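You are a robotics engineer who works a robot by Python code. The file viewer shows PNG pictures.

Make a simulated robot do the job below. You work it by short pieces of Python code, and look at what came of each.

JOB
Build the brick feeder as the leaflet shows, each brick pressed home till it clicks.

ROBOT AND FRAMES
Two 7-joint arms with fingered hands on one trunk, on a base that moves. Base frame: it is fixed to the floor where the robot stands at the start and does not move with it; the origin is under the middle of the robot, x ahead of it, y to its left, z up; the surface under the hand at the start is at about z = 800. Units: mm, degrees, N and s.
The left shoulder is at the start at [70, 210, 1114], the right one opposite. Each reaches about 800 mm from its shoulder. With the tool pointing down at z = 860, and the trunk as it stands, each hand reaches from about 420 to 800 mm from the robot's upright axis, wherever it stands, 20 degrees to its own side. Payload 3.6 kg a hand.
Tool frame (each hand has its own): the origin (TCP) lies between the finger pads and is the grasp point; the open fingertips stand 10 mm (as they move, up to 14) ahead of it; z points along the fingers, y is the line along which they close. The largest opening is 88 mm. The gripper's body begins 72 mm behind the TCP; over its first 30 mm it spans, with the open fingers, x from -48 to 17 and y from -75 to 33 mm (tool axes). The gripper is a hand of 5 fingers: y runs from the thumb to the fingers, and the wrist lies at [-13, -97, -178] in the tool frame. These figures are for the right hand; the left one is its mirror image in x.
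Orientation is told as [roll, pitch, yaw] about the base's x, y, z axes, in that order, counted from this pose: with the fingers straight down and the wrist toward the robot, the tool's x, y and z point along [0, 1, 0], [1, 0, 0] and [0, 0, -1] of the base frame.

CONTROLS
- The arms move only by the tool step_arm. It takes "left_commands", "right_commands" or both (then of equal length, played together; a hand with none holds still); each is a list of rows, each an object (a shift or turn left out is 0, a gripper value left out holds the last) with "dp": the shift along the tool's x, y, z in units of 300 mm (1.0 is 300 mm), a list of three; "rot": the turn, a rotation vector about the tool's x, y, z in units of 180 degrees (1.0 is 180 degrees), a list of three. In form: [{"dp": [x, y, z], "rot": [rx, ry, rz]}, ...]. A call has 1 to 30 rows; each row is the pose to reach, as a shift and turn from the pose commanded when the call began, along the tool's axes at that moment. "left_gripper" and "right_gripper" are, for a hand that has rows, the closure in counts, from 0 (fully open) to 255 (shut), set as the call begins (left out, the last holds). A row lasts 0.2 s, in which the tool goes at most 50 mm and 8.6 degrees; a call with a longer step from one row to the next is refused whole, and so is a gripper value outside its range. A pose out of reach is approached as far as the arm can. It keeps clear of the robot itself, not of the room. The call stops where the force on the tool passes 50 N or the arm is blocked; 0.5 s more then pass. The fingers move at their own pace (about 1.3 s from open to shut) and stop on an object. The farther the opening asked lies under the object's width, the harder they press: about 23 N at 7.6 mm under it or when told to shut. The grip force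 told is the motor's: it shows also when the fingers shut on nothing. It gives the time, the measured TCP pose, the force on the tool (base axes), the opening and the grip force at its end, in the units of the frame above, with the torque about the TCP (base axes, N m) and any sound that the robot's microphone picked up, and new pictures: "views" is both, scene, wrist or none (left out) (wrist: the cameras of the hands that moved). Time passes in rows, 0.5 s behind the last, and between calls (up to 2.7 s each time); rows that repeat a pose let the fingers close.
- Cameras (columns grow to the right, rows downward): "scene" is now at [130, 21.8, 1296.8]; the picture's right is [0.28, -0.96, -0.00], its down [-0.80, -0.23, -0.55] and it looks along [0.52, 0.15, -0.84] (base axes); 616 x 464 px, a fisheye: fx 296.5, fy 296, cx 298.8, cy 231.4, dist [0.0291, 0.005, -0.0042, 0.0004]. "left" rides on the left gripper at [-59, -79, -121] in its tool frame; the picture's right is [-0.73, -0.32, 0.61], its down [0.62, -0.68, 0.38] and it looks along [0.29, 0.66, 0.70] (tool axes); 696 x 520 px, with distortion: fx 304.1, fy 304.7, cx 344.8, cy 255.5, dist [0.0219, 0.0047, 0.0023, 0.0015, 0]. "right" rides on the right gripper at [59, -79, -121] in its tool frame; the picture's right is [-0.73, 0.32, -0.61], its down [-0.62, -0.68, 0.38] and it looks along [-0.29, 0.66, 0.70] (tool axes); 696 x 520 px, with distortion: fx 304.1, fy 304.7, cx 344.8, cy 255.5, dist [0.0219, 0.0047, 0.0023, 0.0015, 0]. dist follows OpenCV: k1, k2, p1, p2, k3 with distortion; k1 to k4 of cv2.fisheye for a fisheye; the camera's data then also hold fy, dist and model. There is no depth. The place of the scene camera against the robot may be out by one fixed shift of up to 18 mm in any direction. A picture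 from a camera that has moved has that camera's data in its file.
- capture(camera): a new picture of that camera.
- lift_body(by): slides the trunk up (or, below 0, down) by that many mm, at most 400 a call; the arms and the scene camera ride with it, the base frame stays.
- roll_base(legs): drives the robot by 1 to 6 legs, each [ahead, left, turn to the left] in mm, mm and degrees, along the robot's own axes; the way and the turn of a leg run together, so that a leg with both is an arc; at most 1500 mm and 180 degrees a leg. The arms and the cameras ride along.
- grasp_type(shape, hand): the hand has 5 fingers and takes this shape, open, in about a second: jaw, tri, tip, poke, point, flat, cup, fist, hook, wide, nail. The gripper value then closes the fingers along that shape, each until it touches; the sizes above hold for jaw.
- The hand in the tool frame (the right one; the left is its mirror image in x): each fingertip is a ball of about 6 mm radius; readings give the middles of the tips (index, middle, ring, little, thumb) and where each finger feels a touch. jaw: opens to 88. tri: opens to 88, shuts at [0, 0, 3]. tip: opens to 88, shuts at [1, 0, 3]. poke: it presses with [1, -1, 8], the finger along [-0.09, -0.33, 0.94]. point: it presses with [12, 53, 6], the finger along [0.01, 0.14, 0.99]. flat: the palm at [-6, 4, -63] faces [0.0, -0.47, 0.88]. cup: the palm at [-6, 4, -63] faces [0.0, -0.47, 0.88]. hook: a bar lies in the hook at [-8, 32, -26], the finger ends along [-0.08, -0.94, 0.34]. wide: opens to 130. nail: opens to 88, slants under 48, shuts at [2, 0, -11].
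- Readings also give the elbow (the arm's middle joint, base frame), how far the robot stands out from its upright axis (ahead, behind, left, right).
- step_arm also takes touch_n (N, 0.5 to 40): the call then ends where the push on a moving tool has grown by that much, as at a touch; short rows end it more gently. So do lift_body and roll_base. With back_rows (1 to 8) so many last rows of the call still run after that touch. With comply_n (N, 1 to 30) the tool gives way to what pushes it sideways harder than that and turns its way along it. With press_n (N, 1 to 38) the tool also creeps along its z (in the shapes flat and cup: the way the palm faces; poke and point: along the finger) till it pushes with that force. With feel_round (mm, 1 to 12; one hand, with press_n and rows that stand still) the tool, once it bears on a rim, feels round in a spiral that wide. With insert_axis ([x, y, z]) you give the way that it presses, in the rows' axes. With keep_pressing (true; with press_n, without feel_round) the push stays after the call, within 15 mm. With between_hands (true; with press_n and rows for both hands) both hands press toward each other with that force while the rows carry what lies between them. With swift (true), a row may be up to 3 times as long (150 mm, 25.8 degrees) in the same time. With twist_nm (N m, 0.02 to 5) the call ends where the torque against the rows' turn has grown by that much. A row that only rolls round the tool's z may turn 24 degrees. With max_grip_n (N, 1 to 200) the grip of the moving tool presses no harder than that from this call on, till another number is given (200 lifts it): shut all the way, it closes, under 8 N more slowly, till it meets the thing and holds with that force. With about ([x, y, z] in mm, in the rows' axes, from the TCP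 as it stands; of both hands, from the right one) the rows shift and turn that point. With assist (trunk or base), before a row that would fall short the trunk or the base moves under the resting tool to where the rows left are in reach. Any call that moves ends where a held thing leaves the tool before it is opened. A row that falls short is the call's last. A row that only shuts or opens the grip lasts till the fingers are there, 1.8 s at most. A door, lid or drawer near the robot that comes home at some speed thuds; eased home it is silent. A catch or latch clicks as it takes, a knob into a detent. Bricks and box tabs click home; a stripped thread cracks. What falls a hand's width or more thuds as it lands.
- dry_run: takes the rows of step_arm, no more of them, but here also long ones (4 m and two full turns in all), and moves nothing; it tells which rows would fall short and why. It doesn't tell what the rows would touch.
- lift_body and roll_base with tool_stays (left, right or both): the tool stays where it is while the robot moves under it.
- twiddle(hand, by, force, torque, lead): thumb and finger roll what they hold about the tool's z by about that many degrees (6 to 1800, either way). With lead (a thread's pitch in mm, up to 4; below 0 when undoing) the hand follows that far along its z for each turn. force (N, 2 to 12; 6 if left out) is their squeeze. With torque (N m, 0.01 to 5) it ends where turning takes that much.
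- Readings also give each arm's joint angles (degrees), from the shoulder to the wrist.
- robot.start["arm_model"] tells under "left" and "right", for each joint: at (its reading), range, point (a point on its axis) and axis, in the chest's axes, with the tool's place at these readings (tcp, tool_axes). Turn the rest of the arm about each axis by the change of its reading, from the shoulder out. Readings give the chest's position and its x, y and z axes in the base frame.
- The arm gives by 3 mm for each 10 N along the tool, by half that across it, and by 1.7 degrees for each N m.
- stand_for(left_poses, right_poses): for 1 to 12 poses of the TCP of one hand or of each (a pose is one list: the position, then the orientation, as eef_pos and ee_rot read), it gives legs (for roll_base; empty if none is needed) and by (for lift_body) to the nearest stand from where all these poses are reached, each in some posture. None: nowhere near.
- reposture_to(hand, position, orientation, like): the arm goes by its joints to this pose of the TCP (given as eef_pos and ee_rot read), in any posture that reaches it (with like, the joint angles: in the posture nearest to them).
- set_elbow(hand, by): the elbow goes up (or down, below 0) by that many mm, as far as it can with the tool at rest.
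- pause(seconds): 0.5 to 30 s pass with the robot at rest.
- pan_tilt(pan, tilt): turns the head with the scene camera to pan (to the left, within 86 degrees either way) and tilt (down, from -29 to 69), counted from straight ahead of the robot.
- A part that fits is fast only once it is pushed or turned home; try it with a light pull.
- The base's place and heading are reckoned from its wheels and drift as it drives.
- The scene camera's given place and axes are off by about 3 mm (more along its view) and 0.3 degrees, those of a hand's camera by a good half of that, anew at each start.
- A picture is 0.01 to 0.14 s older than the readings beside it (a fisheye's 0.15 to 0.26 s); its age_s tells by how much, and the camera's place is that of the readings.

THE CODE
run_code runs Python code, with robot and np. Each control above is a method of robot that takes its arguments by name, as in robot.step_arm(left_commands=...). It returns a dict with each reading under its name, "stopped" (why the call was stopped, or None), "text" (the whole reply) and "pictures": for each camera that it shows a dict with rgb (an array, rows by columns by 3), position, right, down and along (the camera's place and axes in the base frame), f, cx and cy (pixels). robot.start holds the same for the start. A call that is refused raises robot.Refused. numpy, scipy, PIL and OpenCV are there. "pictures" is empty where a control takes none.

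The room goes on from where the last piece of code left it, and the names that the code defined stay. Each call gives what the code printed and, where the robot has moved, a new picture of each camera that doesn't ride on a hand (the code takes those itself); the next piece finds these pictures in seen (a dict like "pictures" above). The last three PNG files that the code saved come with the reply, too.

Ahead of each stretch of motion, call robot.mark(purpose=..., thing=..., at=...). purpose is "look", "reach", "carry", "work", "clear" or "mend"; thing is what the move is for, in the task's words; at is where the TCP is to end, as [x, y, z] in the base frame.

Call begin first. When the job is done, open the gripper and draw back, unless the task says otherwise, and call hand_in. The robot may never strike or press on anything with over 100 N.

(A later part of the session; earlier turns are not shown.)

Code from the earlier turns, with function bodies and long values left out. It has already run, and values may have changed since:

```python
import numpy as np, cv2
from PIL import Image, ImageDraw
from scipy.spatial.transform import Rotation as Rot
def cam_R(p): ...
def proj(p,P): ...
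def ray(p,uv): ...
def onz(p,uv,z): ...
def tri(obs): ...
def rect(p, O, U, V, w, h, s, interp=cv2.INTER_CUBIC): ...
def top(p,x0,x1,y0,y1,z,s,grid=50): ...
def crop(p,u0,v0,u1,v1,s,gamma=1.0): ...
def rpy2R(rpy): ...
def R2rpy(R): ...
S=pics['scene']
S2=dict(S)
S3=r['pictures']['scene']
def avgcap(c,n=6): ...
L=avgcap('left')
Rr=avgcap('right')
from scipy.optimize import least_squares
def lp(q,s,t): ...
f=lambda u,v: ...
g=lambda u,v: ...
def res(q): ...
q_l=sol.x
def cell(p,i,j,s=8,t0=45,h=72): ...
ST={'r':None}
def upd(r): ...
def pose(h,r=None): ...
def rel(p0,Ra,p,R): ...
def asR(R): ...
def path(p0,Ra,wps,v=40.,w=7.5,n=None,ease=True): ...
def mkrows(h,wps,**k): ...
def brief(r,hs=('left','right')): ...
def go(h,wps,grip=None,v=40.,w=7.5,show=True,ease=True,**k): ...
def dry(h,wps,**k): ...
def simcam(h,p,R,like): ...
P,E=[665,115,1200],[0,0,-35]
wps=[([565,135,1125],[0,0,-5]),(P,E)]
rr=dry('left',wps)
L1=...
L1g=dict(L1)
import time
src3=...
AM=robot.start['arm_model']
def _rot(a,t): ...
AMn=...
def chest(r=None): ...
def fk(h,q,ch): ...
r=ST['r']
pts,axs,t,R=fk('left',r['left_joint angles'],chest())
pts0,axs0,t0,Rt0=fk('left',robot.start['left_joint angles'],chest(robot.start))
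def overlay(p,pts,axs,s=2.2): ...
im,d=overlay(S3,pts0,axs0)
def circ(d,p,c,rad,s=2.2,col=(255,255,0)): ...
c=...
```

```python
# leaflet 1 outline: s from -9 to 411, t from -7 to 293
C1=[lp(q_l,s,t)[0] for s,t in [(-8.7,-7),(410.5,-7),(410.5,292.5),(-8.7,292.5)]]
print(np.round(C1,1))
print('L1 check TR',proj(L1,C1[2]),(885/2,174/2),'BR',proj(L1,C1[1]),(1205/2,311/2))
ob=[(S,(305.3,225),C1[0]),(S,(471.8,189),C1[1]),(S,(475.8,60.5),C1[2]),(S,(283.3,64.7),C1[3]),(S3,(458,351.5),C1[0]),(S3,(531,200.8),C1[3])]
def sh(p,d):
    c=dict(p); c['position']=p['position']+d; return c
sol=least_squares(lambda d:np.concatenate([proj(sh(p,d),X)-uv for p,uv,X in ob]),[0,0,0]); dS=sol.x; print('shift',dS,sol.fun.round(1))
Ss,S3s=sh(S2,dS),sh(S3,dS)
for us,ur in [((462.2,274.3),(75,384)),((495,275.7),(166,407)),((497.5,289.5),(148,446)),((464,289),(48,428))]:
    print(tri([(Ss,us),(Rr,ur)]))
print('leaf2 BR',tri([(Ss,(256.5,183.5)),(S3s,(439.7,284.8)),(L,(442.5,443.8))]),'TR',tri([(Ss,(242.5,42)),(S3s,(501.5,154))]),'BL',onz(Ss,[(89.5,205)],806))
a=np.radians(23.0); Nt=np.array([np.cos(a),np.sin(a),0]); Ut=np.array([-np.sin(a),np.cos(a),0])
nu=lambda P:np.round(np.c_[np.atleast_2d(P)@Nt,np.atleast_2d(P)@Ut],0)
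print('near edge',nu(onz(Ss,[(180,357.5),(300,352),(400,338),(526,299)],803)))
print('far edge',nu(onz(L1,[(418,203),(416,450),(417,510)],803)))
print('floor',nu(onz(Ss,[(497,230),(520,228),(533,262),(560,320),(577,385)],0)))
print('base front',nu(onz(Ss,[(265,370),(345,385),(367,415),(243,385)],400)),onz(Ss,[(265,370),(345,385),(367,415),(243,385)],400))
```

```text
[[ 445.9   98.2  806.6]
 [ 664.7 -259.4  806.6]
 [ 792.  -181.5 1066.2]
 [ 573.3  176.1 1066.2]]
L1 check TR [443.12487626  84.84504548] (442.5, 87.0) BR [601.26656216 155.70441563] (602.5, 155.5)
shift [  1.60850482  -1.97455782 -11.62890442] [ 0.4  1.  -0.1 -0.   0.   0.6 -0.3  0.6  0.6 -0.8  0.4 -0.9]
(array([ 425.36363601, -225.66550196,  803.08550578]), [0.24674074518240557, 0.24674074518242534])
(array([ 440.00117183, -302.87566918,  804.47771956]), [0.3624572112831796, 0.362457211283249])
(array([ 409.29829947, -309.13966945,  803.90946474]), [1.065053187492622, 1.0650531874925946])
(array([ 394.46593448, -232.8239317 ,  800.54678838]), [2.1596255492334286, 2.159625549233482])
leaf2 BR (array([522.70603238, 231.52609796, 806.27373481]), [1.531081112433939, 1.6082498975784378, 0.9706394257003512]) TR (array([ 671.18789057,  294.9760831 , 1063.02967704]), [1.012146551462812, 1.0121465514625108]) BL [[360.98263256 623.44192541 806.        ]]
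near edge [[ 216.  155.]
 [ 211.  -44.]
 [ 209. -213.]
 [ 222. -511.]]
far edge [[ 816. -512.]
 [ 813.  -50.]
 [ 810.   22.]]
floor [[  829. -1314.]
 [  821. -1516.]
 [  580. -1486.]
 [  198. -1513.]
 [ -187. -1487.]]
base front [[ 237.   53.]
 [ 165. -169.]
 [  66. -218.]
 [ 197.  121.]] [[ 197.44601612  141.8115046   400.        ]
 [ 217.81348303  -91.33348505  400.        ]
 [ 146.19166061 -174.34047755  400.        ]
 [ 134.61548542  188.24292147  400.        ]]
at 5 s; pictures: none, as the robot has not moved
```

```python
src4 = r'''
from scipy.optimize import minimize, least_squares
a_=np.radians(23.0); Nt=np.array([np.cos(a_),np.sin(a_),0]); Ut=np.array([-np.sin(a_),np.cos(a_),0]); Z=np.array([0,0,1.])
def leaf(BL,yaw,w=420,h=300,tilt=30):
    yaw=np.radians(yaw); tilt=np.radians(tilt)
    U=np.array([np.sin(yaw),-np.cos(yaw),0]); N=np.array([np.cos(yaw),np.sin(yaw),0]); V=N*np.sin(tilt)+Z*np.cos(tilt)
    return (np.array(BL,float)+1.5*np.cross(V,U),U,V,w,h)
LF1=leaf([445.9,98.2,806.6],31.45)
LF2=leaf(np.array([527,233,806.])+420*np.array([-np.sin(np.radians(22.6)),np.cos(np.radians(22.6)),0]),22.6)
def drect(P,lf):
    O,U,V,w,h=lf; D=P-O; s=np.clip(D@U,0,w); t=np.clip(D@V,0,h)
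    return np.linalg.norm(D-s[:,None]*U-t[:,None]*V,axis=1)-1.5
# hand spheres in the right tool frame
HS=np.array([[-13,-64,-134,37],[-13,-50,-113,36],[-13,-32,-90,33],[0,-15,-75,24],[-28,-15,-75,24],[3,8,-60,17],[-15,8,-60,18],[-33,5,-60,17],[5,22,-35,14],[-12,26,-35,16],[-33,20,-38,16],[5,-35,-55,20],[2,-25,-25,12],
   [59,-79,-121,22],[64,-90,-133,22],[35,-75,-128,14]],float)
def spheres(h,q,ch):
    pts,axs,t,R=fk(h,q,ch); hs=HS.copy()
    if h=='left': hs[:,0]*=-1
    C=[t+hs[:,:3]@R.T]; rad=[hs[:,3]]
    C.append(np.array([pts[5]+18*axs[5],pts[5]-18*axs[5],pts[3]])); rad.append([40,40,68])
    k=np.linspace(0,.9,9)[:,None]; C.append(pts[4]+k*(pts[5]-pts[4])); rad.append(np.linspace(48,42,9))
    k=np.linspace(0,1,5)[:,None]; C.append(pts[2]+k*(pts[3]-pts[2])); rad.append([55]*5)
    return np.vstack(C),np.concatenate(rad),t,R,pts
def clear(h,q,ch):
    C,rad,t,R,pts=spheres(h,q,ch)
    return np.concatenate([drect(C,LF1)-rad,drect(C,LF2)-rad,818-C@Nt-rad,(C[:,2]-801-rad)+25]),t,R
def mkch(n,u,hd,lift):
    return (n*Nt+u*Ut+Z*(1114.5+lift),Rot.from_euler('z',hd,degrees=True).as_matrix())
def graspR(yaw,roll=0,pitch=0):
    # roll: about the pinch axis (tool y); pitch: about tool x
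    return rpy2R([0,0,yaw])@Rot.from_euler('y',roll,degrees=True).as_matrix()@Rot.from_euler('x',pitch,degrees=True).as_matrix()
def best(h,P,yaw,rb=(0,0),pb=(0,0),nb=(-300,3),ub=(-600,400),hb=(0,45),lb=(0,280),tries=12,seed=0,margin=5,cap=60):
    rg=np.random.default_rng(seed); m=AMn[h]; out=[]
    bnds=[(a+margin,b-margin) for a,b in m['rng']]+[nb,ub,hb,lb,rb,pb,(-100,cap)]
    sc=np.array([20]*7+[60,60,20,60,20,20,20.])
    lo=np.array([b[0] for b in bnds],float); hi=np.array([b[1] for b in bnds],float)
    def ev(x):
        x=x*sc; return clear(h,x[:7],mkch(*x[7:11])),x
    def eq(x):
        (c,t,R),x=ev(x); return np.r_[(t-P)/50,Rot.from_matrix(graspR(yaw,x[11],x[12]).T@R).as_rotvec()*4]
    def iq(x):
        (c,t,R),x=ev(x); return (c-x[13])/30
    for k in range(tries):
        x0=lo+(hi-lo)*rg.uniform(.1,.9,14); x0[13]=0; x0[7]=hi[7]
        s=minimize(lambda x:-x[13]+0.02*(x[11]**2+x[12]**2),x0/sc,method='SLSQP',bounds=list(zip(lo/sc,hi/sc)),constraints=[{'type':'eq','fun':eq},{'type':'ineq','fun':iq}],options={'maxiter':80})
        if np.abs(eq(s.x)).max()<1e-2 and iq(s.x).min()>-0.03: out.append(s.x*sc)
    out.sort(key=lambda x:-x[13]); return out
'''
open('h4.py','w').write(src4); exec(src4)
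np.set_printoptions(suppress=True,linewidth=160,precision=2)
print(LF2[0]+420*LF2[1]+300*LF2[2])
t0=time.time()
far={'slope':([728,189,812],15),'orange':([752,135,812],6),'tile':([597,219,810],8)}
for name,(P,ax) in far.items():
    for h in ('left','right'):
        for yaw in (ax-90,ax+90):
            o=best(h,np.array(P,float),yaw,tries=4)
            print(name,h,yaw,o[0].round() if o else None,round(time.time()-t0))
```

```text
[ 666.68  291.14 1065.06]
slope left -75 None 7
slope left 105 [  87.   10.  142.   32.    2.   59.  -86.    3. -346.    0.   27.    0.    0.  -38.] 13
slope right -75 None 23
slope right 105 None 34
orange left -84 None 40
orange left 96 [  60.   48.  -39.   31. -159.   76. -103.    3. -580.    0.    0.    0.    0.  -40.] 49
orange right -84 None 60
orange right 96 [  86.   28. -142.   22.    1.   59.   96.    3. -101.   45.    0.    0.    0.  -41.] 66
tile left -82 [  91.   -4.  142.   43.  -98.  -75. -122.  -15.   24.    0.   20.    0.    0.  -33.] 68
tile left 98 [  77.   35. -128.   29.   83.  -53.   92.   -4. -526.   19.   82.    0.    0.  -33.] 80
tile right -82 [  72.   24.  135.   34. -159.  -51.   98.    3.  395.   45.  132.    0.    0.  -29.] 82
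tile right 98 [  71.   15. -126.   24.  -14.   40.  102.  -38. -109.   45.  127.    0.    0.  -34.] 84
at 5 s; pictures: none, as the robot has not moved
```

```python
import os; print(os.cpu_count())
t0=time.time()
for name,(P,ax) in far.items():
    for h in ('left','right'):
        for yaw in (ax-90,ax+90,ax):
            o=best(h,np.array(P,float),yaw,rb=(-50,50),pb=(-30,30),nb=(-300,40),tries=4,cap=30)
            print(name,h,yaw,o[0].round() if o else None,round(time.time()-t0))
```

```text
2
slope left -75 [  73.   38.  -98.   75. -139.   31.  164.   38.  -51.    0.   41.   44.   17.   24.] 9
slope left 105 [  34.   26.   11.   28.  -23.  -32.  111.   -7. -428.    0.  186.  -37.    8.  -34.] 19
slope left 15 [  78.   47. -105.   78. -159.   31.  -79.    9. -148.    4.    0.  -16.  -19.   25.] 31
slope right -75 [ 75.  28. 100.  44. -77. -48.  46.  24. 387.  44.   0.  27.  19.  23.] 43
slope right 105 [  34.   32.   60.   59. -159.   67.   46.   40.  400.   45.    0.  -50.   30.   -5.] 51
slope right 15 [  50.   25.  141.    7. -114.   22.  -46.    5.  307.   39.  149.  -42.  -30.    0.] 64
orange left -84 [  69.    7.  -82.   45. -123.   26.  126.   40.   48.    5.    0.   50.   12.   24.] 76
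orange left 96 [  86.  -14.  122.   52. -156.  -29.  106.  -41. -268.    0.    7.  -28.   -1.  -34.] 87
orange left 6 [  53.   36.  -81.   71.  159.   28.  -54.   40. -102.    3.   58.  -27.  -30.   24.] 98
orange right -84 [ 66.   5.  85.  71. -69. -52.  62.  40. 242.  45.   0.  30.  14.  23.] 106
orange right 96 [  63.   -1.   18.    7.    6.  -26.  -87.  -22. -161.   37.  101.  -36.    7.  -34.] 117
orange right 6 [  53.   22.   98.   52. -159.   27.   52.   40.  381.   45.   46.  -38.  -30.   24.] 127
tile left -82 [  64.   34. -142.   53. -118.    0.  166.   25. -193.    1.  280.   24.   30.    8.] 135
tile left 98 [  42.   54.  -55.   43. -146.   33.  -60. -141. -395.    0.   94.  -38.    9.   -7.] 145
tile left 8 [  56.   13.  -55.   39. -140.   76. -152.    8.   14.    0.  130.    8.   30.    9.] 148
tile right -82 [  82.   33.  142.   12. -146.  -76.   88.  -78.  304.   45.   12.   -2.   27.   12.] 158
tile right 98 [  83.   39. -132.   50.   13.   11.   33.  -87.  291.   27.   57.  -44.   10.   -7.] 166
tile right 8 [  -3.   26.   25.   69. -156.   13. -167.  -16.  339.   45.  158.   11.  -28.   10.] 175
at 5 s; pictures: none, as the robot has not moved
```

```python
src5 = r'''
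from scipy.ndimage import map_coordinates, gaussian_filter
ZT=801.0
def T4(p,R):
    T=np.eye(4); T[:3,:3]=R; T[:3,3]=p; return T
def xyT(x,y,yaw,z=None):
    return T4([x,y,ZT if z is None else z],Rot.from_euler('z',yaw,degrees=True).as_matrix())
def ap(T,P): return np.asarray(P,float)@T[:3,:3].T+T[:3,3]
def box_edges(l,w,h,o=(0,0,0)):
    # list of (A,B,n1,n2); origin: middle of the underside, x along the length
    a,b=l/2,w/2; E=[]; o=np.array(o,float)
    for sy in(-1,1):
        for z,sz in((0,-1),(h,1)): E.append(([-a,sy*b,z],[a,sy*b,z],[0,sy,0],[0,0,sz]))
    for sx in(-1,1):
        for z,sz in((0,-1),(h,1)): E.append(([sx*a,-b,z],[sx*a,b,z],[sx,0,0],[0,0,sz]))
        for sy in(-1,1): E.append(([sx*a,sy*b,0],[sx*a,sy*b,h],[sx,0,0],[0,sy,0]))
    return [(np.array(A,float)+o,np.array(B,float)+o,np.array(n1,float),np.array(n2,float)) for A,B,n1,n2 in E]
def brick(nl,nw,h=9.6,studs=True):
    st=[[(i-(nl-1)/2)*8,(j-(nw-1)/2)*8,h] for i in range(nl) for j in range(nw)] if studs else []
    return dict(E=box_edges(nl*8-.2,nw*8-.2,h),st=np.array(st,float).reshape(-1,3),l=nl*8-.2,w=nw*8-.2,h=h)
def vis_edges(p,T,m):
    c=ap(np.linalg.inv(T),p['position']); out=[]
    for A,B,n1,n2 in m['E']:
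        v1,v2=(c-A)@n1>0,(c-A)@n2>0
        if v1 or v2: out.append((A,B,v1!=v2,n1,n2))
    return out
def draw(p,items,c=None,half=60,s=8,gamma=1.0,studs=True,pts=None):
    if c is None: c=proj(p,items[0][0][:3,3])
    u0,v0=int(c[0]-half),int(c[1]-half)
    M=np.array([[s,0,-(u0-.5)*s-.5],[0,s,-(v0-.5)*s-.5]],float)
    a=cv2.warpAffine(p['rgb'],M,(int(2*half*s),int(2*half*s)),flags=cv2.INTER_CUBIC)
    if gamma!=1: a=(255*(a/255.)**gamma).astype(np.uint8)
    a=np.ascontiguousarray(a)
    def pl(P,col,closed=False):
        uv=(proj(p,P)@M[:,:2].T+M[:,2])*16; cv2.polylines(a,[uv.astype(np.int32)],closed,col,1,cv2.LINE_AA,4)
    th=np.linspace(0,2*np.pi,16,endpoint=False); ci=np.c_[2.4*np.cos(th),2.4*np.sin(th),np.full(16,1.7)]
    for it in items:
        T,m=it[:2]; col=it[2] if len(it)>2 else (255,0,255)
        for A,B,sil,n1,n2 in vis_edges(p,T,m): pl(ap(T,np.linspace(A,B,5)),col)
        if studs:
            for q in m['st']: pl(ap(T,q+ci),col,True)
    for P,rad in (pts or []):
        v=P-p['position']; v=v/np.linalg.norm(v); e1=np.cross(v,[0,0,1.]); e1/=np.linalg.norm(e1); e2=np.cross(v,e1)
        pl(P+rad*(np.cos(th)[:,None]*e1+np.sin(th)[:,None]*e2),(0,255,255),True)
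    return a
def edge_meas(p,T,m,rng=3.,step=1.5,mask=None,chan=None,skip=None,inner=False):
    img=p['rgb'].astype(np.float32) if chan is None else chan(p['rgb'].astype(np.float32))[...,None]
    out=[]; ts=np.arange(-rng-1,rng+1.01,.25)
    for A,B,sil,n1,n2 in vis_edges(p,T,m):
        if not sil and not inner: continue
        Ln=np.linalg.norm(B-A); n=max(1,int(Ln/step)); k=(np.arange(n)+.5)/n
        Q=A+k[:,None]*(B-A); uv=proj(p,ap(T,Q)); d=proj(p,ap(T,Q+(B-A)/Ln*.1))-uv; d/=np.linalg.norm(d,axis=1,keepdims=True); nn=np.c_[-d[:,1],d[:,0]]
        for q,u,nv in zip(Q,uv,nn):
            if skip is not None and skip(q): continue
            if not(6<u[0]<img.shape[1]-6 and 6<u[1]<img.shape[0]-6): continue
            if mask is not None and mask[int(round(u[1])),int(round(u[0]))]: continue
            s=u+ts[:,None]*nv
            pr=np.stack([map_coordinates(img[...,c],[s[:,1],s[:,0]],order=1) for c in range(img.shape[2])],1)
            g=np.linalg.norm(pr[8:]-pr[:-8],axis=1); tg=ts[4:-4]
            i=np.argmax(g*np.exp(-(tg/rng)**2*.5))
            if g[i]<12: continue
            w=np.clip(g-.6*g[i],0,None)*(np.abs(tg-tg[i])<=1.5)
            out.append((q,u+nv*(w@tg/w.sum()),nv))
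    return out
def fit(views,T,m,dof=(0,1,5),rngs=(4,2.5,1.5),prior=None,**k):
    # dof: 0..2 shift along base axes, 3..5 turn about base axes
    def mv(T,x):
        d=np.zeros(6); d[list(dof)]=x; T2=T.copy(); T2[:3,:3]=Rot.from_rotvec(np.radians(d[3:])).as_matrix()@T[:3,:3]; T2[:3,3]+=d[:3]; return T2
    masks=k.pop('masks',[None]*len(views))
    for rg in rngs:
        ms=[(p,edge_meas(p,T,m,rg,mask=mk,**k)) for p,mk in zip(views,masks)]
        ms=[(p,[np.array(x) for x in zip(*e)]) for p,e in ms if e]
        f=lambda x:np.concatenate([((proj(p,ap(mv(T,x),Q))-U)*Nn).sum(1) for p,(Q,U,Nn) in ms])
        s=least_squares(f,np.zeros(len(dof)),loss='cauchy',f_scale=.4); T=mv(T,s.x)
    return T,(round(float(np.median(np.abs(s.fun))),2),len(s.fun))
def show(T): return np.r_[T[:3,3],Rot.from_matrix(T[:3,:3]).as_euler('xyz',degrees=True)].round(2)
def save(name,ims,cols=None):
    cols=cols or len(ims); rows=[]
    while len(ims)%cols: ims=ims+[np.zeros_like(ims[0])]
    Image.fromarray(np.vstack([np.hstack(ims[i:i+cols]) for i in range(0,len(ims),cols)])).save(name)
M={'base':brick(12,8,3.2),'blackA':brick(3,2),'blackB':brick(3,2),'plate':brick(10,4,3.2),'tile':brick(4,1,3.2,False),'slope':brick(4,1),'orange':brick(4,2),
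   'redA':brick(8,1),'redB':brick(8,1),'white':brick(6,1),'black6':brick(6,1),'blue':brick(4,1,3.2),'or3':brick(3,1),'red6':brick(6,1)}
'''
open('h5.py','w').write(src5); exec(src5)
PT={}
init={'base':(374,-141,-47.5),'blackA':(532,-179,-50),'blackB':(253,76,80),'plate':(419,-267,-80),'redA':(532,-243,28),'redB':(205,142,-67),'blue':(346,14,0),'or3':(471,-112,90),'red6':(316,81,57)}
ims=[]
for k,v in init.items():
    PT[k],e=fit([Ss],xyT(*v),M[k]); print(k,show(PT[k]),e)
    ims.append(draw(Ss,[(PT[k],M[k])],half=32,s=5,studs=False))
for k in ('blackA','plate','redA'):
    T,e=fit([Rr],PT[k],M[k],rngs=(6,3,1.5)); print('R',k,show(T),e); PT[k]=T
    T2,e=fit([Rr],T,M[k],dof=(0,1,2,5)); print('   z free',show(T2),e)
    ims.append(draw(Rr,[(T,M[k])],half=64,s=2.5))
save('s.png',ims,4)
```

```text
base [ 371.67 -138.49  801.      0.      0.    -47.74] (0.3, 214)
blackA [ 529.02 -175.93  801.      0.      0.    -43.16] (0.3, 62)
blackB [252.59  75.25 801.     0.     0.    75.22] (0.31, 62)
plate [ 418.82 -266.53  801.      0.      0.    -78.48] (0.38, 152)
redA [ 528.85 -239.56  801.      0.      0.     30.66] (0.34, 106)
redB [206.19 141.32 801.     0.     0.   -65.  ] (0.14, 106)
blue [346.33  14.26 801.     0.     0.    -0.08] (0.31, 56)
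or3 [ 469.   -110.96  801.      0.      0.     78.9 ] (0.45, 52)
red6 [315.83  80.52 801.     0.     0.    56.77] (0.28, 84)
R blackA [ 527.29 -178.06  801.      0.      0.    -48.47] (0.16, 62)
   z free [ 528.17 -177.47  798.24    0.      0.    -48.57] (0.12, 62)
R plate [ 417.09 -267.59  801.      0.      0.    -78.95] (0.15, 148)
   z free [ 417.19 -267.69  798.77    0.      0.    -78.97] (0.11, 148)
R redA [ 526.72 -241.58  801.      0.      0.     32.03] (0.13, 106)
   z free [ 527.19 -241.56  799.52    0.      0.     32.06] (0.09, 106)
at 5 s; pictures: s.png
```

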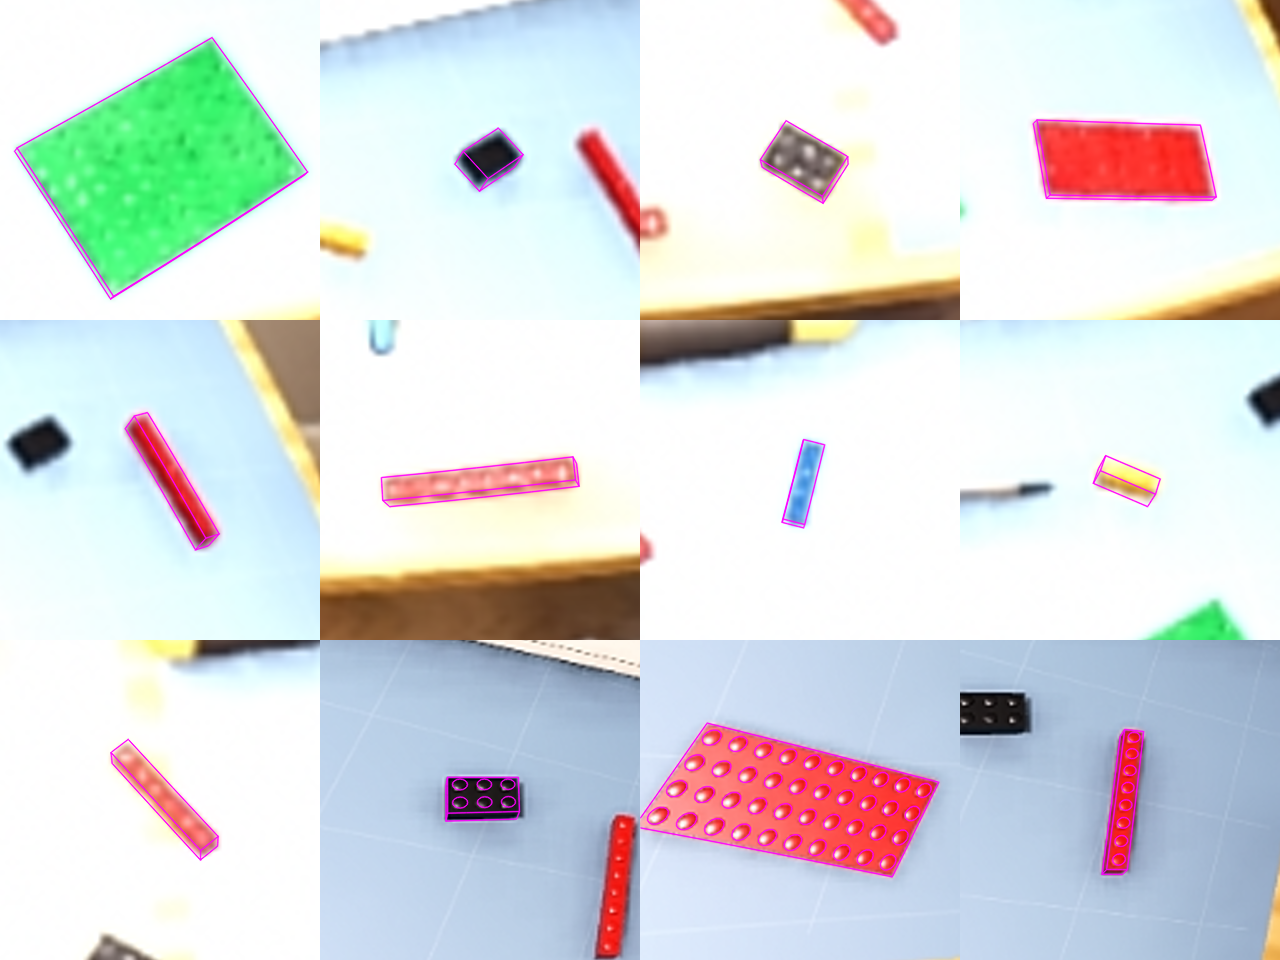

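```python
src6 = r'''
def ik(h,P,R,ch,q0,it=60):
    m=AMn[h]; q=np.array(q0,float); lo,hi=m['rng'].T; mid=(lo+hi)/2
    for k in range(it):
        pts,axs,t,Rt=fk(h,q,ch)
        e=np.r_[(P-t)/300,Rot.from_matrix(R@Rt.T).as_rotvec()]
        J=np.r_[np.cross(axs,t-pts).T/300,axs.T]
        Ji=J.T@np.linalg.inv(J@J.T+1e-4*np.eye(6))
        g=np.exp(-(q-lo)/12)-np.exp(-(hi-q)/12)
        n=np.linalg.norm(e); e=e*min(1,.35/max(n,1e-9))
        dq=np.degrees(Ji@e); ns=(np.eye(7)-Ji@J)@g*25*(k<it-6); dq+=ns
        dq*=min(1,20/max(np.abs(dq).max(),1e-9)); q=np.clip(q+dq,lo-15,hi+15)
        if n<1e-4 and np.abs(ns).max()<.1: break
    pts,axs,t,Rt=fk(h,q,ch); err=np.linalg.norm(t-P)+300*Rot.from_matrix(R@Rt.T).magnitude()
    return q,(float(np.minimum(q-lo,hi-q).min()) if err<3 else -99.)
QN=[60,45,-60,80,90,-50,20]
def qnom(h): return np.array(QN,float) if h=='left' else np.array([60,45,60,80,90,-50,20.])
'''
open('h6.py','w').write(src6); exec(src6)
print(robot.start['left_joint angles'],robot.start['right_joint angles'])
# mirror check
for h in ('left','right'):
    print(h,fk(h,[60,45,-60,80,0,0,0] if h=='left' else [60,45,60,80,0,0,0],mkch(0,0,0,0))[0].round().tolist())
B=[372,-140,830]
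tasks=[('right','blackA x',[527,-178,812],41.5),('right','blackA l',[527,-178,812],-48.5),('right','plate',[417,-267,810],11),('right','redA',[527,-241,812],-58),('right','redA',[527,-241,812],122),('right','or3 l',[469,-111,812],79),
 ('right','B',B,42.3),('right','B',B,-47.7),('right','B',B,132.3),('left','B',B,42.3),('left','B',B,-47.7),('left','blackB',[252,75,812],-15),('left','redB',[206,141,812],25),('left','white l',[365,172,812],12),('left','blue l',[346,14,810],0)]
for n,u,hd,lift in [(-190,-190,23,0),(-190,-190,23,100),(-150,-190,23,150),(-190,-120,15,100),(-120,-120,10,200)]:
    print(n,u,hd,lift)
    s=''
    for h,nm,P,yaw in tasks:
        q,mg=ik(h,np.array(P,float),graspR(yaw),mkch(n,u,hd,lift),robot.start[h+'_joint angles'])
        s+=' %s/%s/%d:%d'%(h[0],nm,yaw,mg)
    print(s)
```

```text
[112.2, 42.0, -92.4, 104.4, 76.1, -80.9, 63.7] [-7.3, 128.7, 12.1, 119.5, 99.0, -44.5, 45.3]
left [[67.0, 143.0, 1115.0], [67.0, 211.0, 1115.0], [124.0, 276.0, 1082.0], [278.0, 410.0, 1010.0], [373.0, 388.0, 1006.0], [546.0, 293.0, 1019.0], [595.0, 267.0, 1022.0]]
right [[67.0, -142.0, 1115.0], [67.0, -210.0, 1115.0], [124.0, -275.0, 1083.0], [247.0, -445.0, 1029.0], [250.0, -529.0, 1077.0], [216.0, -673.0, 1209.0], [207.0, -713.0, 1246.0]]
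-190 -190 23 0
 r/blackA x/41:-5 r/blackA l/-48:-99 r/plate/11:2 r/redA/-58:-14 r/redA/122:-99 r/or3 l/79:-10 r/B/42:-3 r/B/-47:-99 r/B/132:-9 l/B/42:10 l/B/-47:41 l/blackB/-15:21 l/redB/25:12 l/white l/12:36 l/blue l/0:29
-190 -190 23 100
 r/blackA x/41:-99 r/blackA l/-48:-99 r/plate/11:-12 r/redA/-58:-99 r/redA/122:-99 r/or3 l/79:-99 r/B/42:-14 r/B/-47:-99 r/B/132:-99 l/B/42:8 l/B/-47:38 l/blackB/-15:33 l/redB/25:24 l/white l/12:43 l/blue l/0:33
-150 -190 23 150
 r/blackA x/41:-99 r/blackA l/-48:-99 r/plate/11:-99 r/redA/-58:-99 r/redA/122:-99 r/or3 l/79:-99 r/B/42:-99 r/B/-47:-99 r/B/132:-99 l/B/42:5 l/B/-47:39 l/blackB/-15:33 l/redB/25:25 l/white l/12:45 l/blue l/0:32
-190 -120 15 100
 r/blackA x/41:-99 r/blackA l/-48:-99 r/plate/11:-12 r/redA/-58:-99 r/redA/122:-99 r/or3 l/79:-99 r/B/42:-14 r/B/-47:-99 r/B/132:-99 l/B/42:6 l/B/-47:37 l/blackB/-15:27 l/redB/25:13 l/white l/12:37 l/blue l/0:27
-120 -120 10 200
 r/blackA x/41:-99 r/blackA l/-48:-99 r/plate/11:-99 r/redA/-58:-99 r/redA/122:-99 r/or3 l/79:-99 r/B/42:-99 r/B/-47:-99 r/B/132:-99 l/B/42:3 l/B/-47:41 l/blackB/-15:31 l/redB/25:14 l/white l/12:38 l/blue l/0:25
at 5 s; pictures: none, as the robot has not moved
```

```python
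def fams(h,P,R,ch,N=30,seed=0):
    rg=np.random.default_rng(seed); lo,hi=AMn[h]['rng'].T; out=[]
    for k in range(N):
        q,mg=ik(h,np.array(P,float),R,ch,lo+(hi-lo)*rg.uniform(.1,.9,7),it=80)
        if mg>0 and not any(np.abs(q-o[0]).max()<15 for o in out): out.append((q,mg))
    return sorted(out,key=lambda o:-o[1])
ch=mkch(-190,-190,23,100)
for h,nm,P,yaw in [tasks[i] for i in (0,1,3,4,6,7,8,9,10)]:
    print(h,nm,yaw)
    for q,mg in fams(h,P,graspR(yaw),ch)[:3]: print('    ',q.round(),round(mg),'elbow',fk(h,q,ch)[0][3].round())
```

```text
right blackA x 41.5
     [ 69.  39. -99.  77.  51. -33.  42.] 48 elbow [ 329. -478. 1118.]
     [ 53.  38. -73.  77.  46. -43.  28.] 38 elbow [ 304. -485. 1066.]
     [  72.   38. -104.   77. -128.   32. -135.] 36 elbow [ 333. -475. 1128.]
right blackA l -48.5
     [  83.    8. -130.   55. -105.   73.  -49.] 8 elbow [ 330. -319. 1158.]
     [  82.    9. -129.   55.   74.  -74.  131.] 7 elbow [ 330. -320. 1157.]
     [  39.  -22.   17.   55.  118.   80. -106.] 1 elbow [ 190. -239. 1010.]
right redA -58
     [  85.   16. -132.   63. -103.   74.  -42.] 7 elbow [ 343. -360. 1172.]
     [  85.   16. -132.   63.   77.  -75.  138.] 6 elbow [ 343. -360. 1171.]
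     [ 38. -23.  26.  63. -68. -80.  72.] 0 elbow [ 183. -241. 1003.]
right redA 122
     [  71.   21. -112.   21.  -31.   75.   65.] 6 elbow [ 331. -386. 1110.]
     [  68.   22.  -96.   21.  134.  -77. -112.] 4 elbow [ 329. -389. 1104.]
right B 42.3
     [  72.   39. -108.  110.   26.  -54.   78.] 27 elbow [ 331. -481. 1127.]
     [ 48.  40. -79. 110.  24. -62.  58.] 19 elbow [ 289. -503. 1050.]
     [  69.   40. -104.  110. -154.   55. -105.] 10 elbow [ 327. -485. 1117.]
right B -47.7
     [  95.   -1. -139.   88.  -96.   76.  -19.] 5 elbow [ 317. -275. 1222.]
     [  95.   -0. -139.   88.   83.  -76.  161.] 5 elbow [ 318. -277. 1221.]
right B 132.3
     [  77.   32. -109.   78.  -54.   50.   96.] 31 elbow [ 342. -440. 1145.]
     [  72.   33. -101.   78.  119.  -54.  -81.] 27 elbow [ 337. -447. 1127.]
left B 42.3
     [  87.  -11. -128.   81. -123.   72.  -51.] 9 elbow [ 183.   11. 1183.]
     [  87.  -11. -127.   81.   57.  -73.  129.] 8 elbow [ 182.   13. 1181.]
left B -47.7
     [ 59.  16. -85.  84.  63. -46.  -4.] 35 elbow [  96.  126. 1060.]
     [  38.    9.  -55.   84. -133.   64.  161.] 11 elbow [ 55.  71. 983.]
     [  89.    7. -129.   84.  -99.   14. -164.] 8 elbow [ 156.  104. 1190.]
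at 5 s; pictures: none, as the robot has not moved
```

```python
QG={'right':[69,39,-99,77,51,-33,42],'left':[70,25,-95,80,63,-46,10]}
for n,u,hd,lift in [(-170,-170,23,80),(-150,-190,23,80),(-150,-190,23,140)]:
    s=''
    for h,nm,P,yaw in tasks:
        q,mg=ik(h,np.array(P,float),graspR(yaw),mkch(n,u,hd,lift),QG[h]); s+=' %s/%s/%d:%d'%(h[0],nm,yaw,mg)
    print(n,u,hd,lift,s)
def leg_to(x,y,hd):
    X,Y,H=ST['r']['robot x, y, heading']; th=np.radians(hd-H); c,s=np.cos(np.radians(H)),np.sin(np.radians(H))
    d=np.array([[c,s],[-s,c]])@np.array([x-X,y-Y])
    if abs(th)>1e-3: d=np.linalg.solve(np.array([[np.sin(th),-(1-np.cos(th))],[1-np.cos(th),np.sin(th)]])/th,d)
    return [float(d[0]),float(d[1]),float(hd-H)]
G=-155*Nt-180*Ut; leg=leg_to(G[0],G[1],23); print(G,leg)
robot.mark(purpose='reach',thing='black 2x3 bricks',at=[480,-310,1063])
r=upd(robot.roll_base(legs=[leg])); brief(r); print(r['robot x, y, heading'],r['chest position'])
r=upd(robot.pan_tilt(pan=5,tilt=50))
S4=sh(avgcap('scene'),dS)
crop(S4,60,60,560,400,2.7,gamma=1.6).save('s.png')
```

```text
-170 -170 23 80  r/blackA x/41:44 r/blackA l/-48:7 r/plate/11:16 r/redA/-58:6 r/redA/122:9 r/or3 l/79:48 r/B/42:24 r/B/-47:5 r/B/132:27 l/B/42:7 l/B/-47:37 l/blackB/-15:26 l/redB/25:17 l/white l/12:35 l/blue l/0:27
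-150 -190 23 80  r/blackA x/41:41 r/blackA l/-48:6 r/plate/11:11 r/redA/-58:5 r/redA/122:15 r/or3 l/79:48 r/B/42:20 r/B/-47:3 r/B/132:30 l/B/42:7 l/B/-47:38 l/blackB/-15:22 l/redB/25:15 l/white l/12:35 l/blue l/0:26
-150 -190 23 140  r/blackA x/41:47 r/blackA l/-48:7 r/plate/11:15 r/redA/-58:6 r/redA/122:14 r/or3 l/79:49 r/B/42:23 r/B/-47:3 r/B/132:32 l/B/42:5 l/B/-47:40 l/blackB/-15:31 l/redB/25:24 l/white l/12:41 l/blue l/0:29
[ -72.35 -226.25   -0.  ] [-119.52857770502051, -208.539527312516, 23.0]
t=7.1 stopped=None
 left pos [483.0, 147.9, 1201.0] rot [-0.2, -0.1, -11.2] F [0.0, -0.6, -0.3] M [0.04, -0.03, -0.02] gap 87.6 grip 0.0 elbow [123.8, 156.6, 1254.8] q [118.6, 16.7, -93.7, 39.8, 110.8, -77.0, -9.1]
 right pos [487.1, -312.7, 1063.3] rot [0.1, 0.1, 23.8] F [-0.9, 0.0, 0.0] M [-0.01, -0.02, 0.0] gap 87.7 grip 0.0 elbow [217.2, -585.3, 1306.0] q [-7.2, 128.7, 12.2, 119.4, 99.2, -44.6, 45.2]
[-76.6, -228.5, 23.8] [-71.8, -224.3, 1112.3]
at 9 s; pictures: scene, s.png
```

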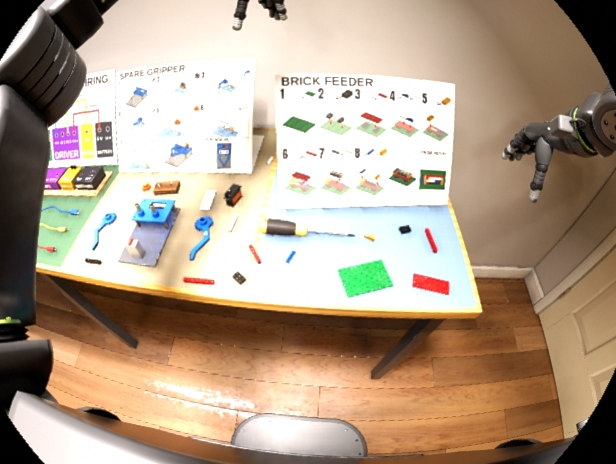

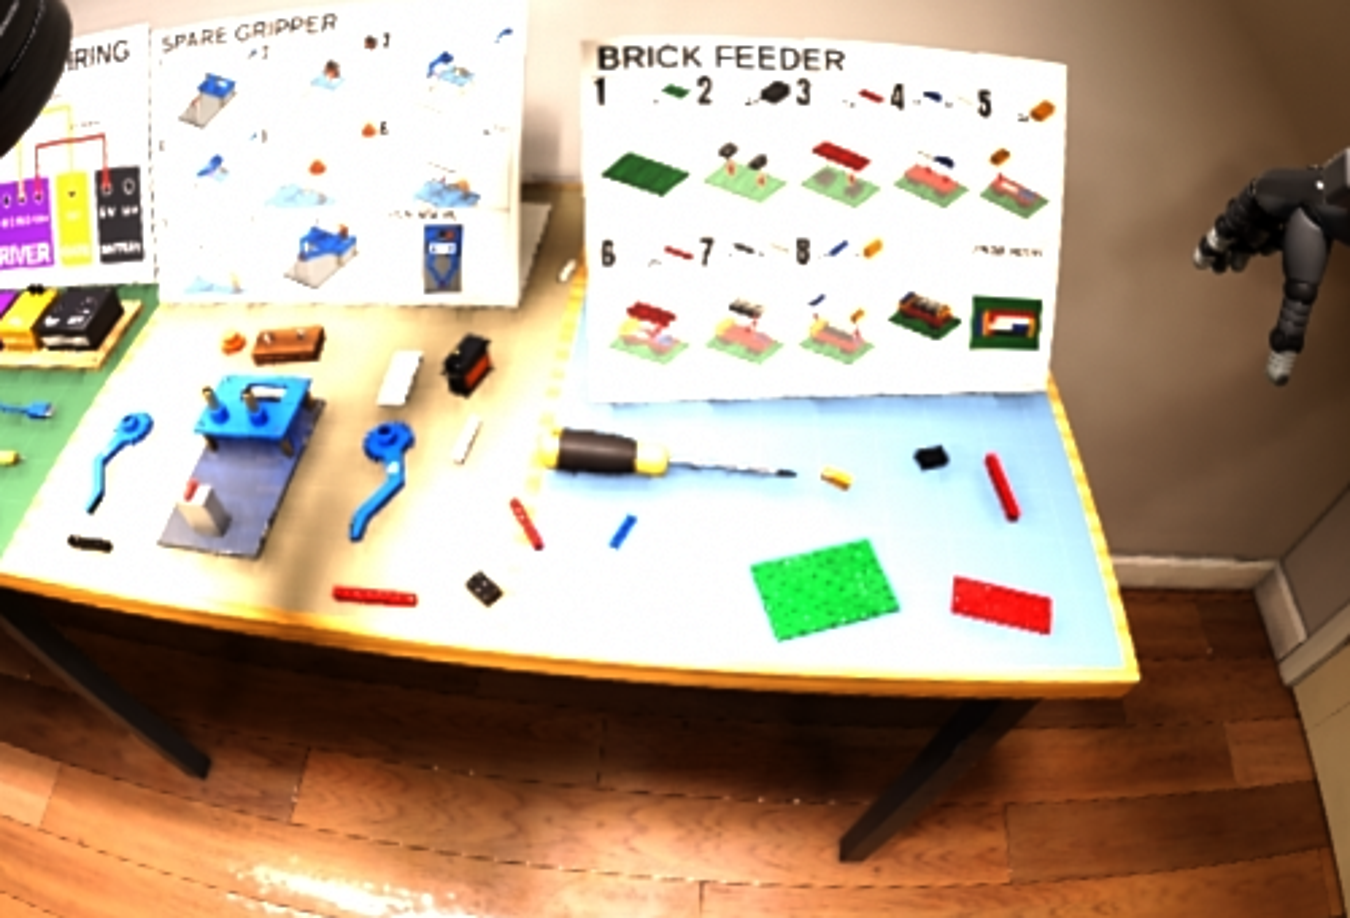

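```python
print(onz(S4,[(85.5,261),(101,262),(235.5,215),(230,230)],808))
P0=dict(PT); 
c=onz(S4,[(93,261.3)],806)[0]; PT['black6']=xyT(c[0],c[1],-68)
c=onz(S4,[(233,222.5)],806)[0]; PT['white']=xyT(c[0],c[1],15)
c=onz(S4,[(270,160.5)],803)[0]; PT['tile']=xyT(c[0],c[1],8)
ims=[];PS={}
for k in ['base','blackA','blackB','plate','redA','redB','blue','or3','red6','black6','white','tile']:
    PS[k],e=fit([S4],PT[k],M[k]); print(k,show(PS[k]),e,(PS[k][:3,3]-PT[k][:3,3]).round(1))
    ims.append(draw(S4,[(PS[k],M[k])],half=32,s=5,studs=False))
save('s.png',ims,4)
ch=chest(); ch=(ch[0]+[0,0,100],ch[1])
Ph=np.array([505,-205,960.]); q,mg=ik('right',Ph,graspR(41.5),ch,QG['right']); print(q.round(),mg)
q0=np.array(ST['r']['right_joint angles'])
for k in np.linspace(0,1,9):
    c,t,R=clear('right',q0+k*(q-q0),ch); print(t.round(),R2rpy(R).round(),round(c.min()))
```

```text
[[ 90.17 422.85 808.  ]
 [113.06 380.11 808.  ]
 [380.65 181.18 808.  ]
 [338.65 164.95 808.  ]]
base [ 370.91 -135.97  801.      0.      0.    -47.78] (0.32, 214) [-0.8  2.5  0. ]
blackA [ 529.37 -172.56  801.      0.      0.    -41.13] (0.29, 62) [2.1 5.5 0. ]
blackB [250.75  77.65 801.     0.     0.    68.6 ] (0.46, 62) [-1.8  2.4  0. ]
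plate [ 419.01 -263.9   801.      0.      0.    -78.77] (0.38, 152) [1.9 3.7 0. ]
redA [ 528.45 -236.35  801.      0.      0.     31.67] (0.29, 106) [1.7 5.2 0. ]
redB [203.97 144.32 801.     0.     0.   -65.05] (0.25, 106) [-2.2  3.   0. ]
blue [345.69  16.92 801.     0.     0.     3.91] (0.46, 56) [-0.6  2.7  0. ]
or3 [ 468.74 -107.09  801.      0.      0.     88.62] (0.34, 52) [-0.3  3.9  0. ]
red6 [313.99  83.62 801.     0.     0.    56.15] (0.29, 84) [-1.8  3.1  0. ]
black6 [102.19 405.91 801.     0.     0.   -69.15] (0.43, 84) [0.2 1.3 0. ]
white [360.16 177.56 801.     0.     0.    17.  ] (0.3, 79) [-0.6  3.8  0. ]
tile [600.61 230.01 801.     0.     0.    11.6 ] (0.15, 56) [4.2 3.5 0. ]
[ 87.  60. -99. 110.  58. -50.  45.] 31.24045165286303
[ 484. -314. 1163.] [ 0.  0. 24.] 317
[ 504. -379. 1152.] [ 4. -2. 16.] 332
[ 512. -417. 1120.] [ 9. -2. 11.] 334
[ 516. -423. 1078.] [13. -1.  9.] 314
[ 517. -399. 1035.] [16.  0. 11.] 270
[ 516. -354. 1000.] [17.  1. 17.] 232
[ 512. -298.  977.] [15.  1. 24.] 194
[ 507. -246.  964.] [ 9.  0. 33.] 166
[ 505. -205.  960.] [ 0. -0. 42.] 148
at 9 s; pictures: s.png
```

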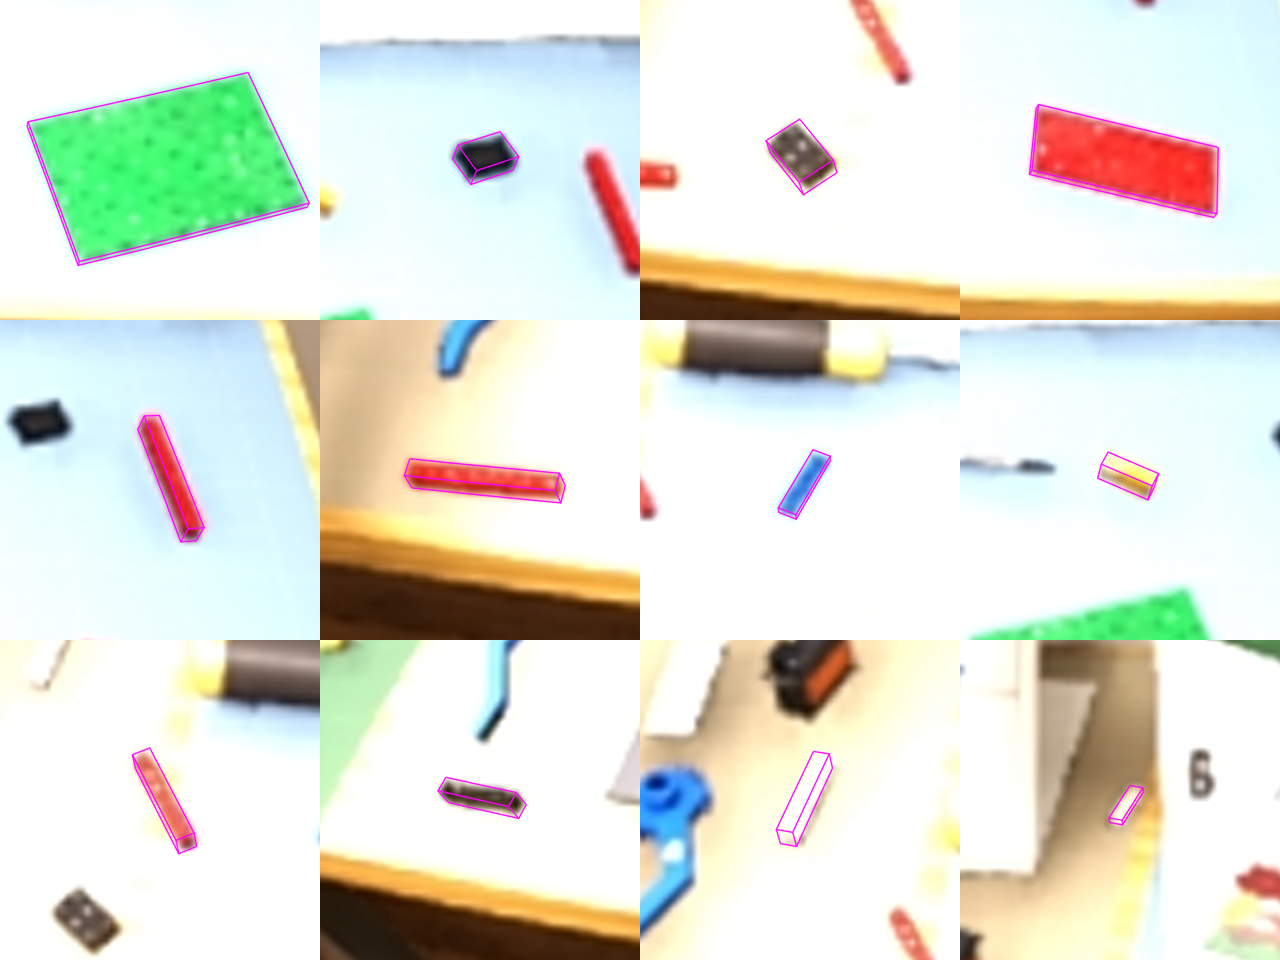

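```python
robot.mark(purpose='reach',thing='black 2x3 brick',at=[528,-175,850])
r=upd(robot.lift_body(by=100))
r=upd(robot.grasp_type(shape='tri',hand='right')); print(r['right_fingertips'])
Ph=np.array([515,-190,930.]); q,mg=ik('right',Ph,graspR(41.5),chest(),QG['right'])
r=upd(robot.reposture_to(hand='right',position=Ph.tolist(),orientation=[0,0,41.5],like=q.tolist())); brief(r)
Ra1=avgcap('right',4)
crop(Ra1,0,0,696,520,2).save('r.png')
T,e=fit([Ra1],xyT(528,-175,-48.5),M['blackA'],rngs=(10,6,3,1.5)); print(show(T),e)
save('s.png',[draw(Ra1,[(T,M['blackA'])],half=40,s=8)])
```

```text
[[7.3, 48.6, 2.3], [-7.3, 50.0, 3.0], [-20.7, -5.3, -40.8], [-31.0, -7.9, -46.1], [-0.1, -50.0, 0.8]]
t=15.0 stopped=None
 left pos [483.3, 147.6, 1302.7] rot [-0.2, -0.2, -11.2] F [0.3, -0.1, 0.1] M [0.0, -0.01, -0.04] gap 87.6 grip 0.1 elbow [121.8, 160.5, 1358.7] q [118.5, 17.2, -93.6, 40.7, 110.5, -76.8, -8.6]
 right pos [515.2, -189.4, 929.3] rot [0.1, 0.2, 41.5] F [-0.1, 0.2, -0.5] M [-0.01, -0.03, 0.0] gap 86.1 grip 0.0 elbow [342.4, -531.2, 1168.9] q [76.3, 56.0, -91.8, 105.4, 53.7, -50.0, 44.2]
[ 527.17 -171.64  801.      0.      0.    -48.73] (0.19, 62)
at 15 s; pictures: scene, r.png, s.png
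```

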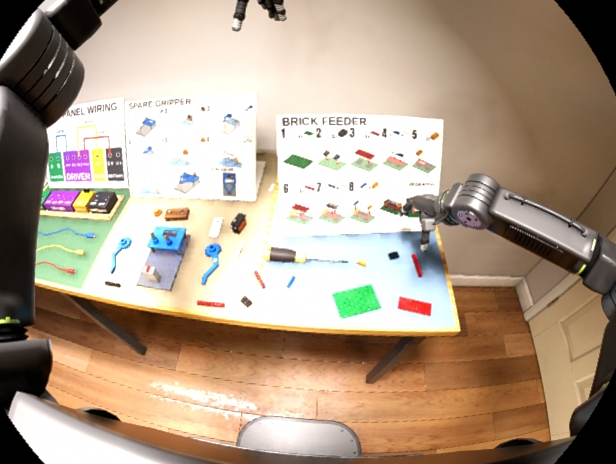

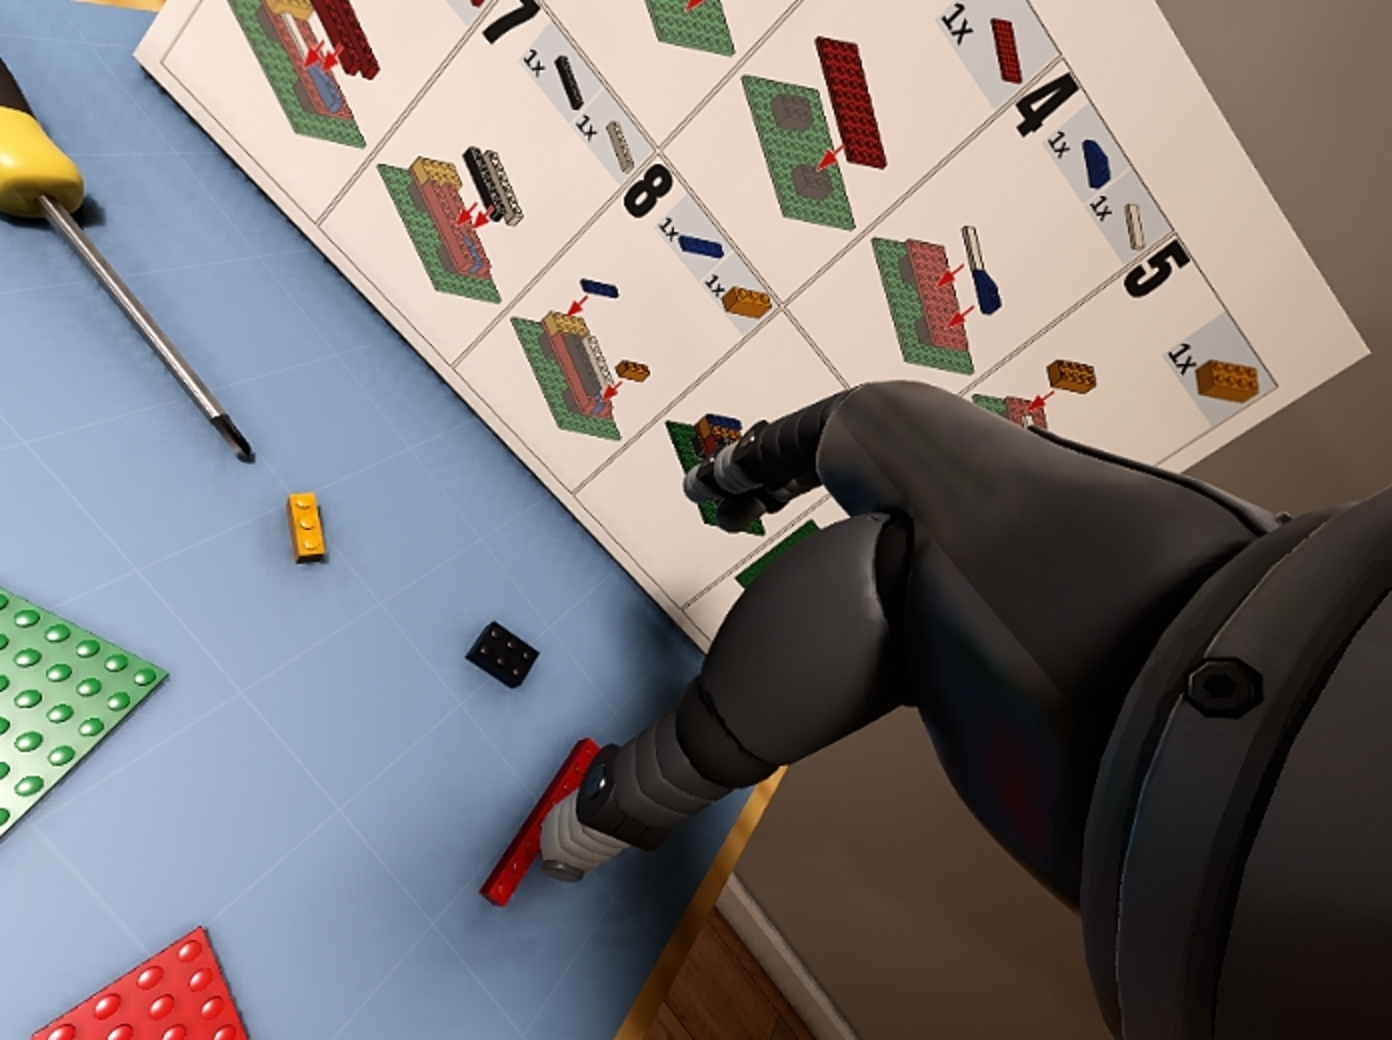

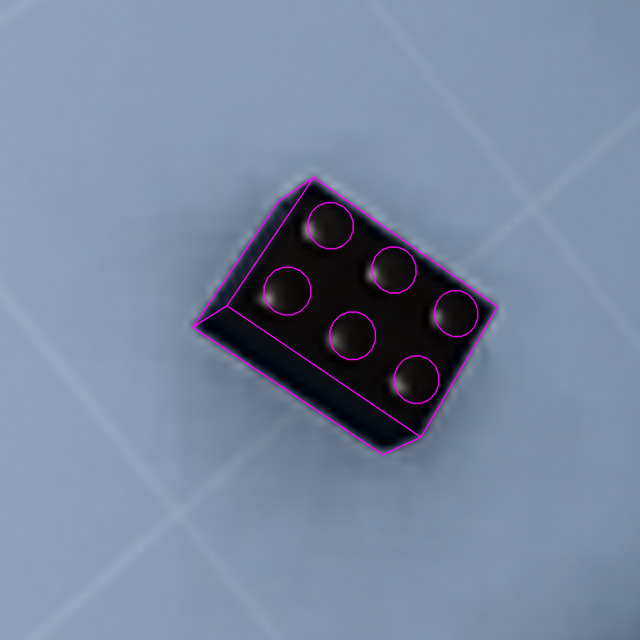

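```python
def cnt(g): return int(round(255*(1-g/88.)))
r=go('right',[([527,-172,845],[0,0,41.3])],grip=cnt(32)); print(r['right_fingertips'])
Ra2=avgcap('right',4); ra2=r
T,e=fit([Ra2],T,M['blackA'],rngs=(8,4,1.5)); print(show(T),e)
T2,e=fit([Ra1,Ra2],T,M['blackA'],dof=(0,1,2,5),rngs=(3,1.5)); print(show(T2),e)
def tips(h,r=None):
    r=r or ST['r']; p,R=pose(h,r); return p+np.array(r[h+'_fingertips'])@R.T
save('s.png',[draw(Ra2,[(T,M['blackA'])],c=proj(Ra2,pose('right')[0]+[0,0,-10]),half=70,s=8,pts=[(t,6) for t in tips('right')])])
crop(Ra2,0,0,696,520,2).save('r.png')
```

```text
t=16.5 stopped=None
 right pos [526.7, -172.8, 846.0] rot [0.1, 0.0, 41.5] F [-0.4, 0.2, 0.3] M [0.0, 0.0, -0.05] gap 31.8 grip 0.1 elbow [348.4, -497.5, 1128.8] q [68.2, 48.5, -94.3, 93.5, 45.5, -41.0, 47.2]
  > right joints allow a turn about the tool's z of: [120.0, -20.0]
[[7.3, 21.3, 4.0], [-6.5, 21.9, 3.2], [-21.2, -5.4, -46.9], [-31.0, -7.1, -51.3], [0.1, -21.1, 2.2]]
[ 534.68 -170.54  801.      0.      0.    -66.27] (0.35, 33)
[ 527.82 -170.72  811.11    0.      0.    -67.86] (0.68, 66)
at 17 s; pictures: scene, s.png, r.png
```

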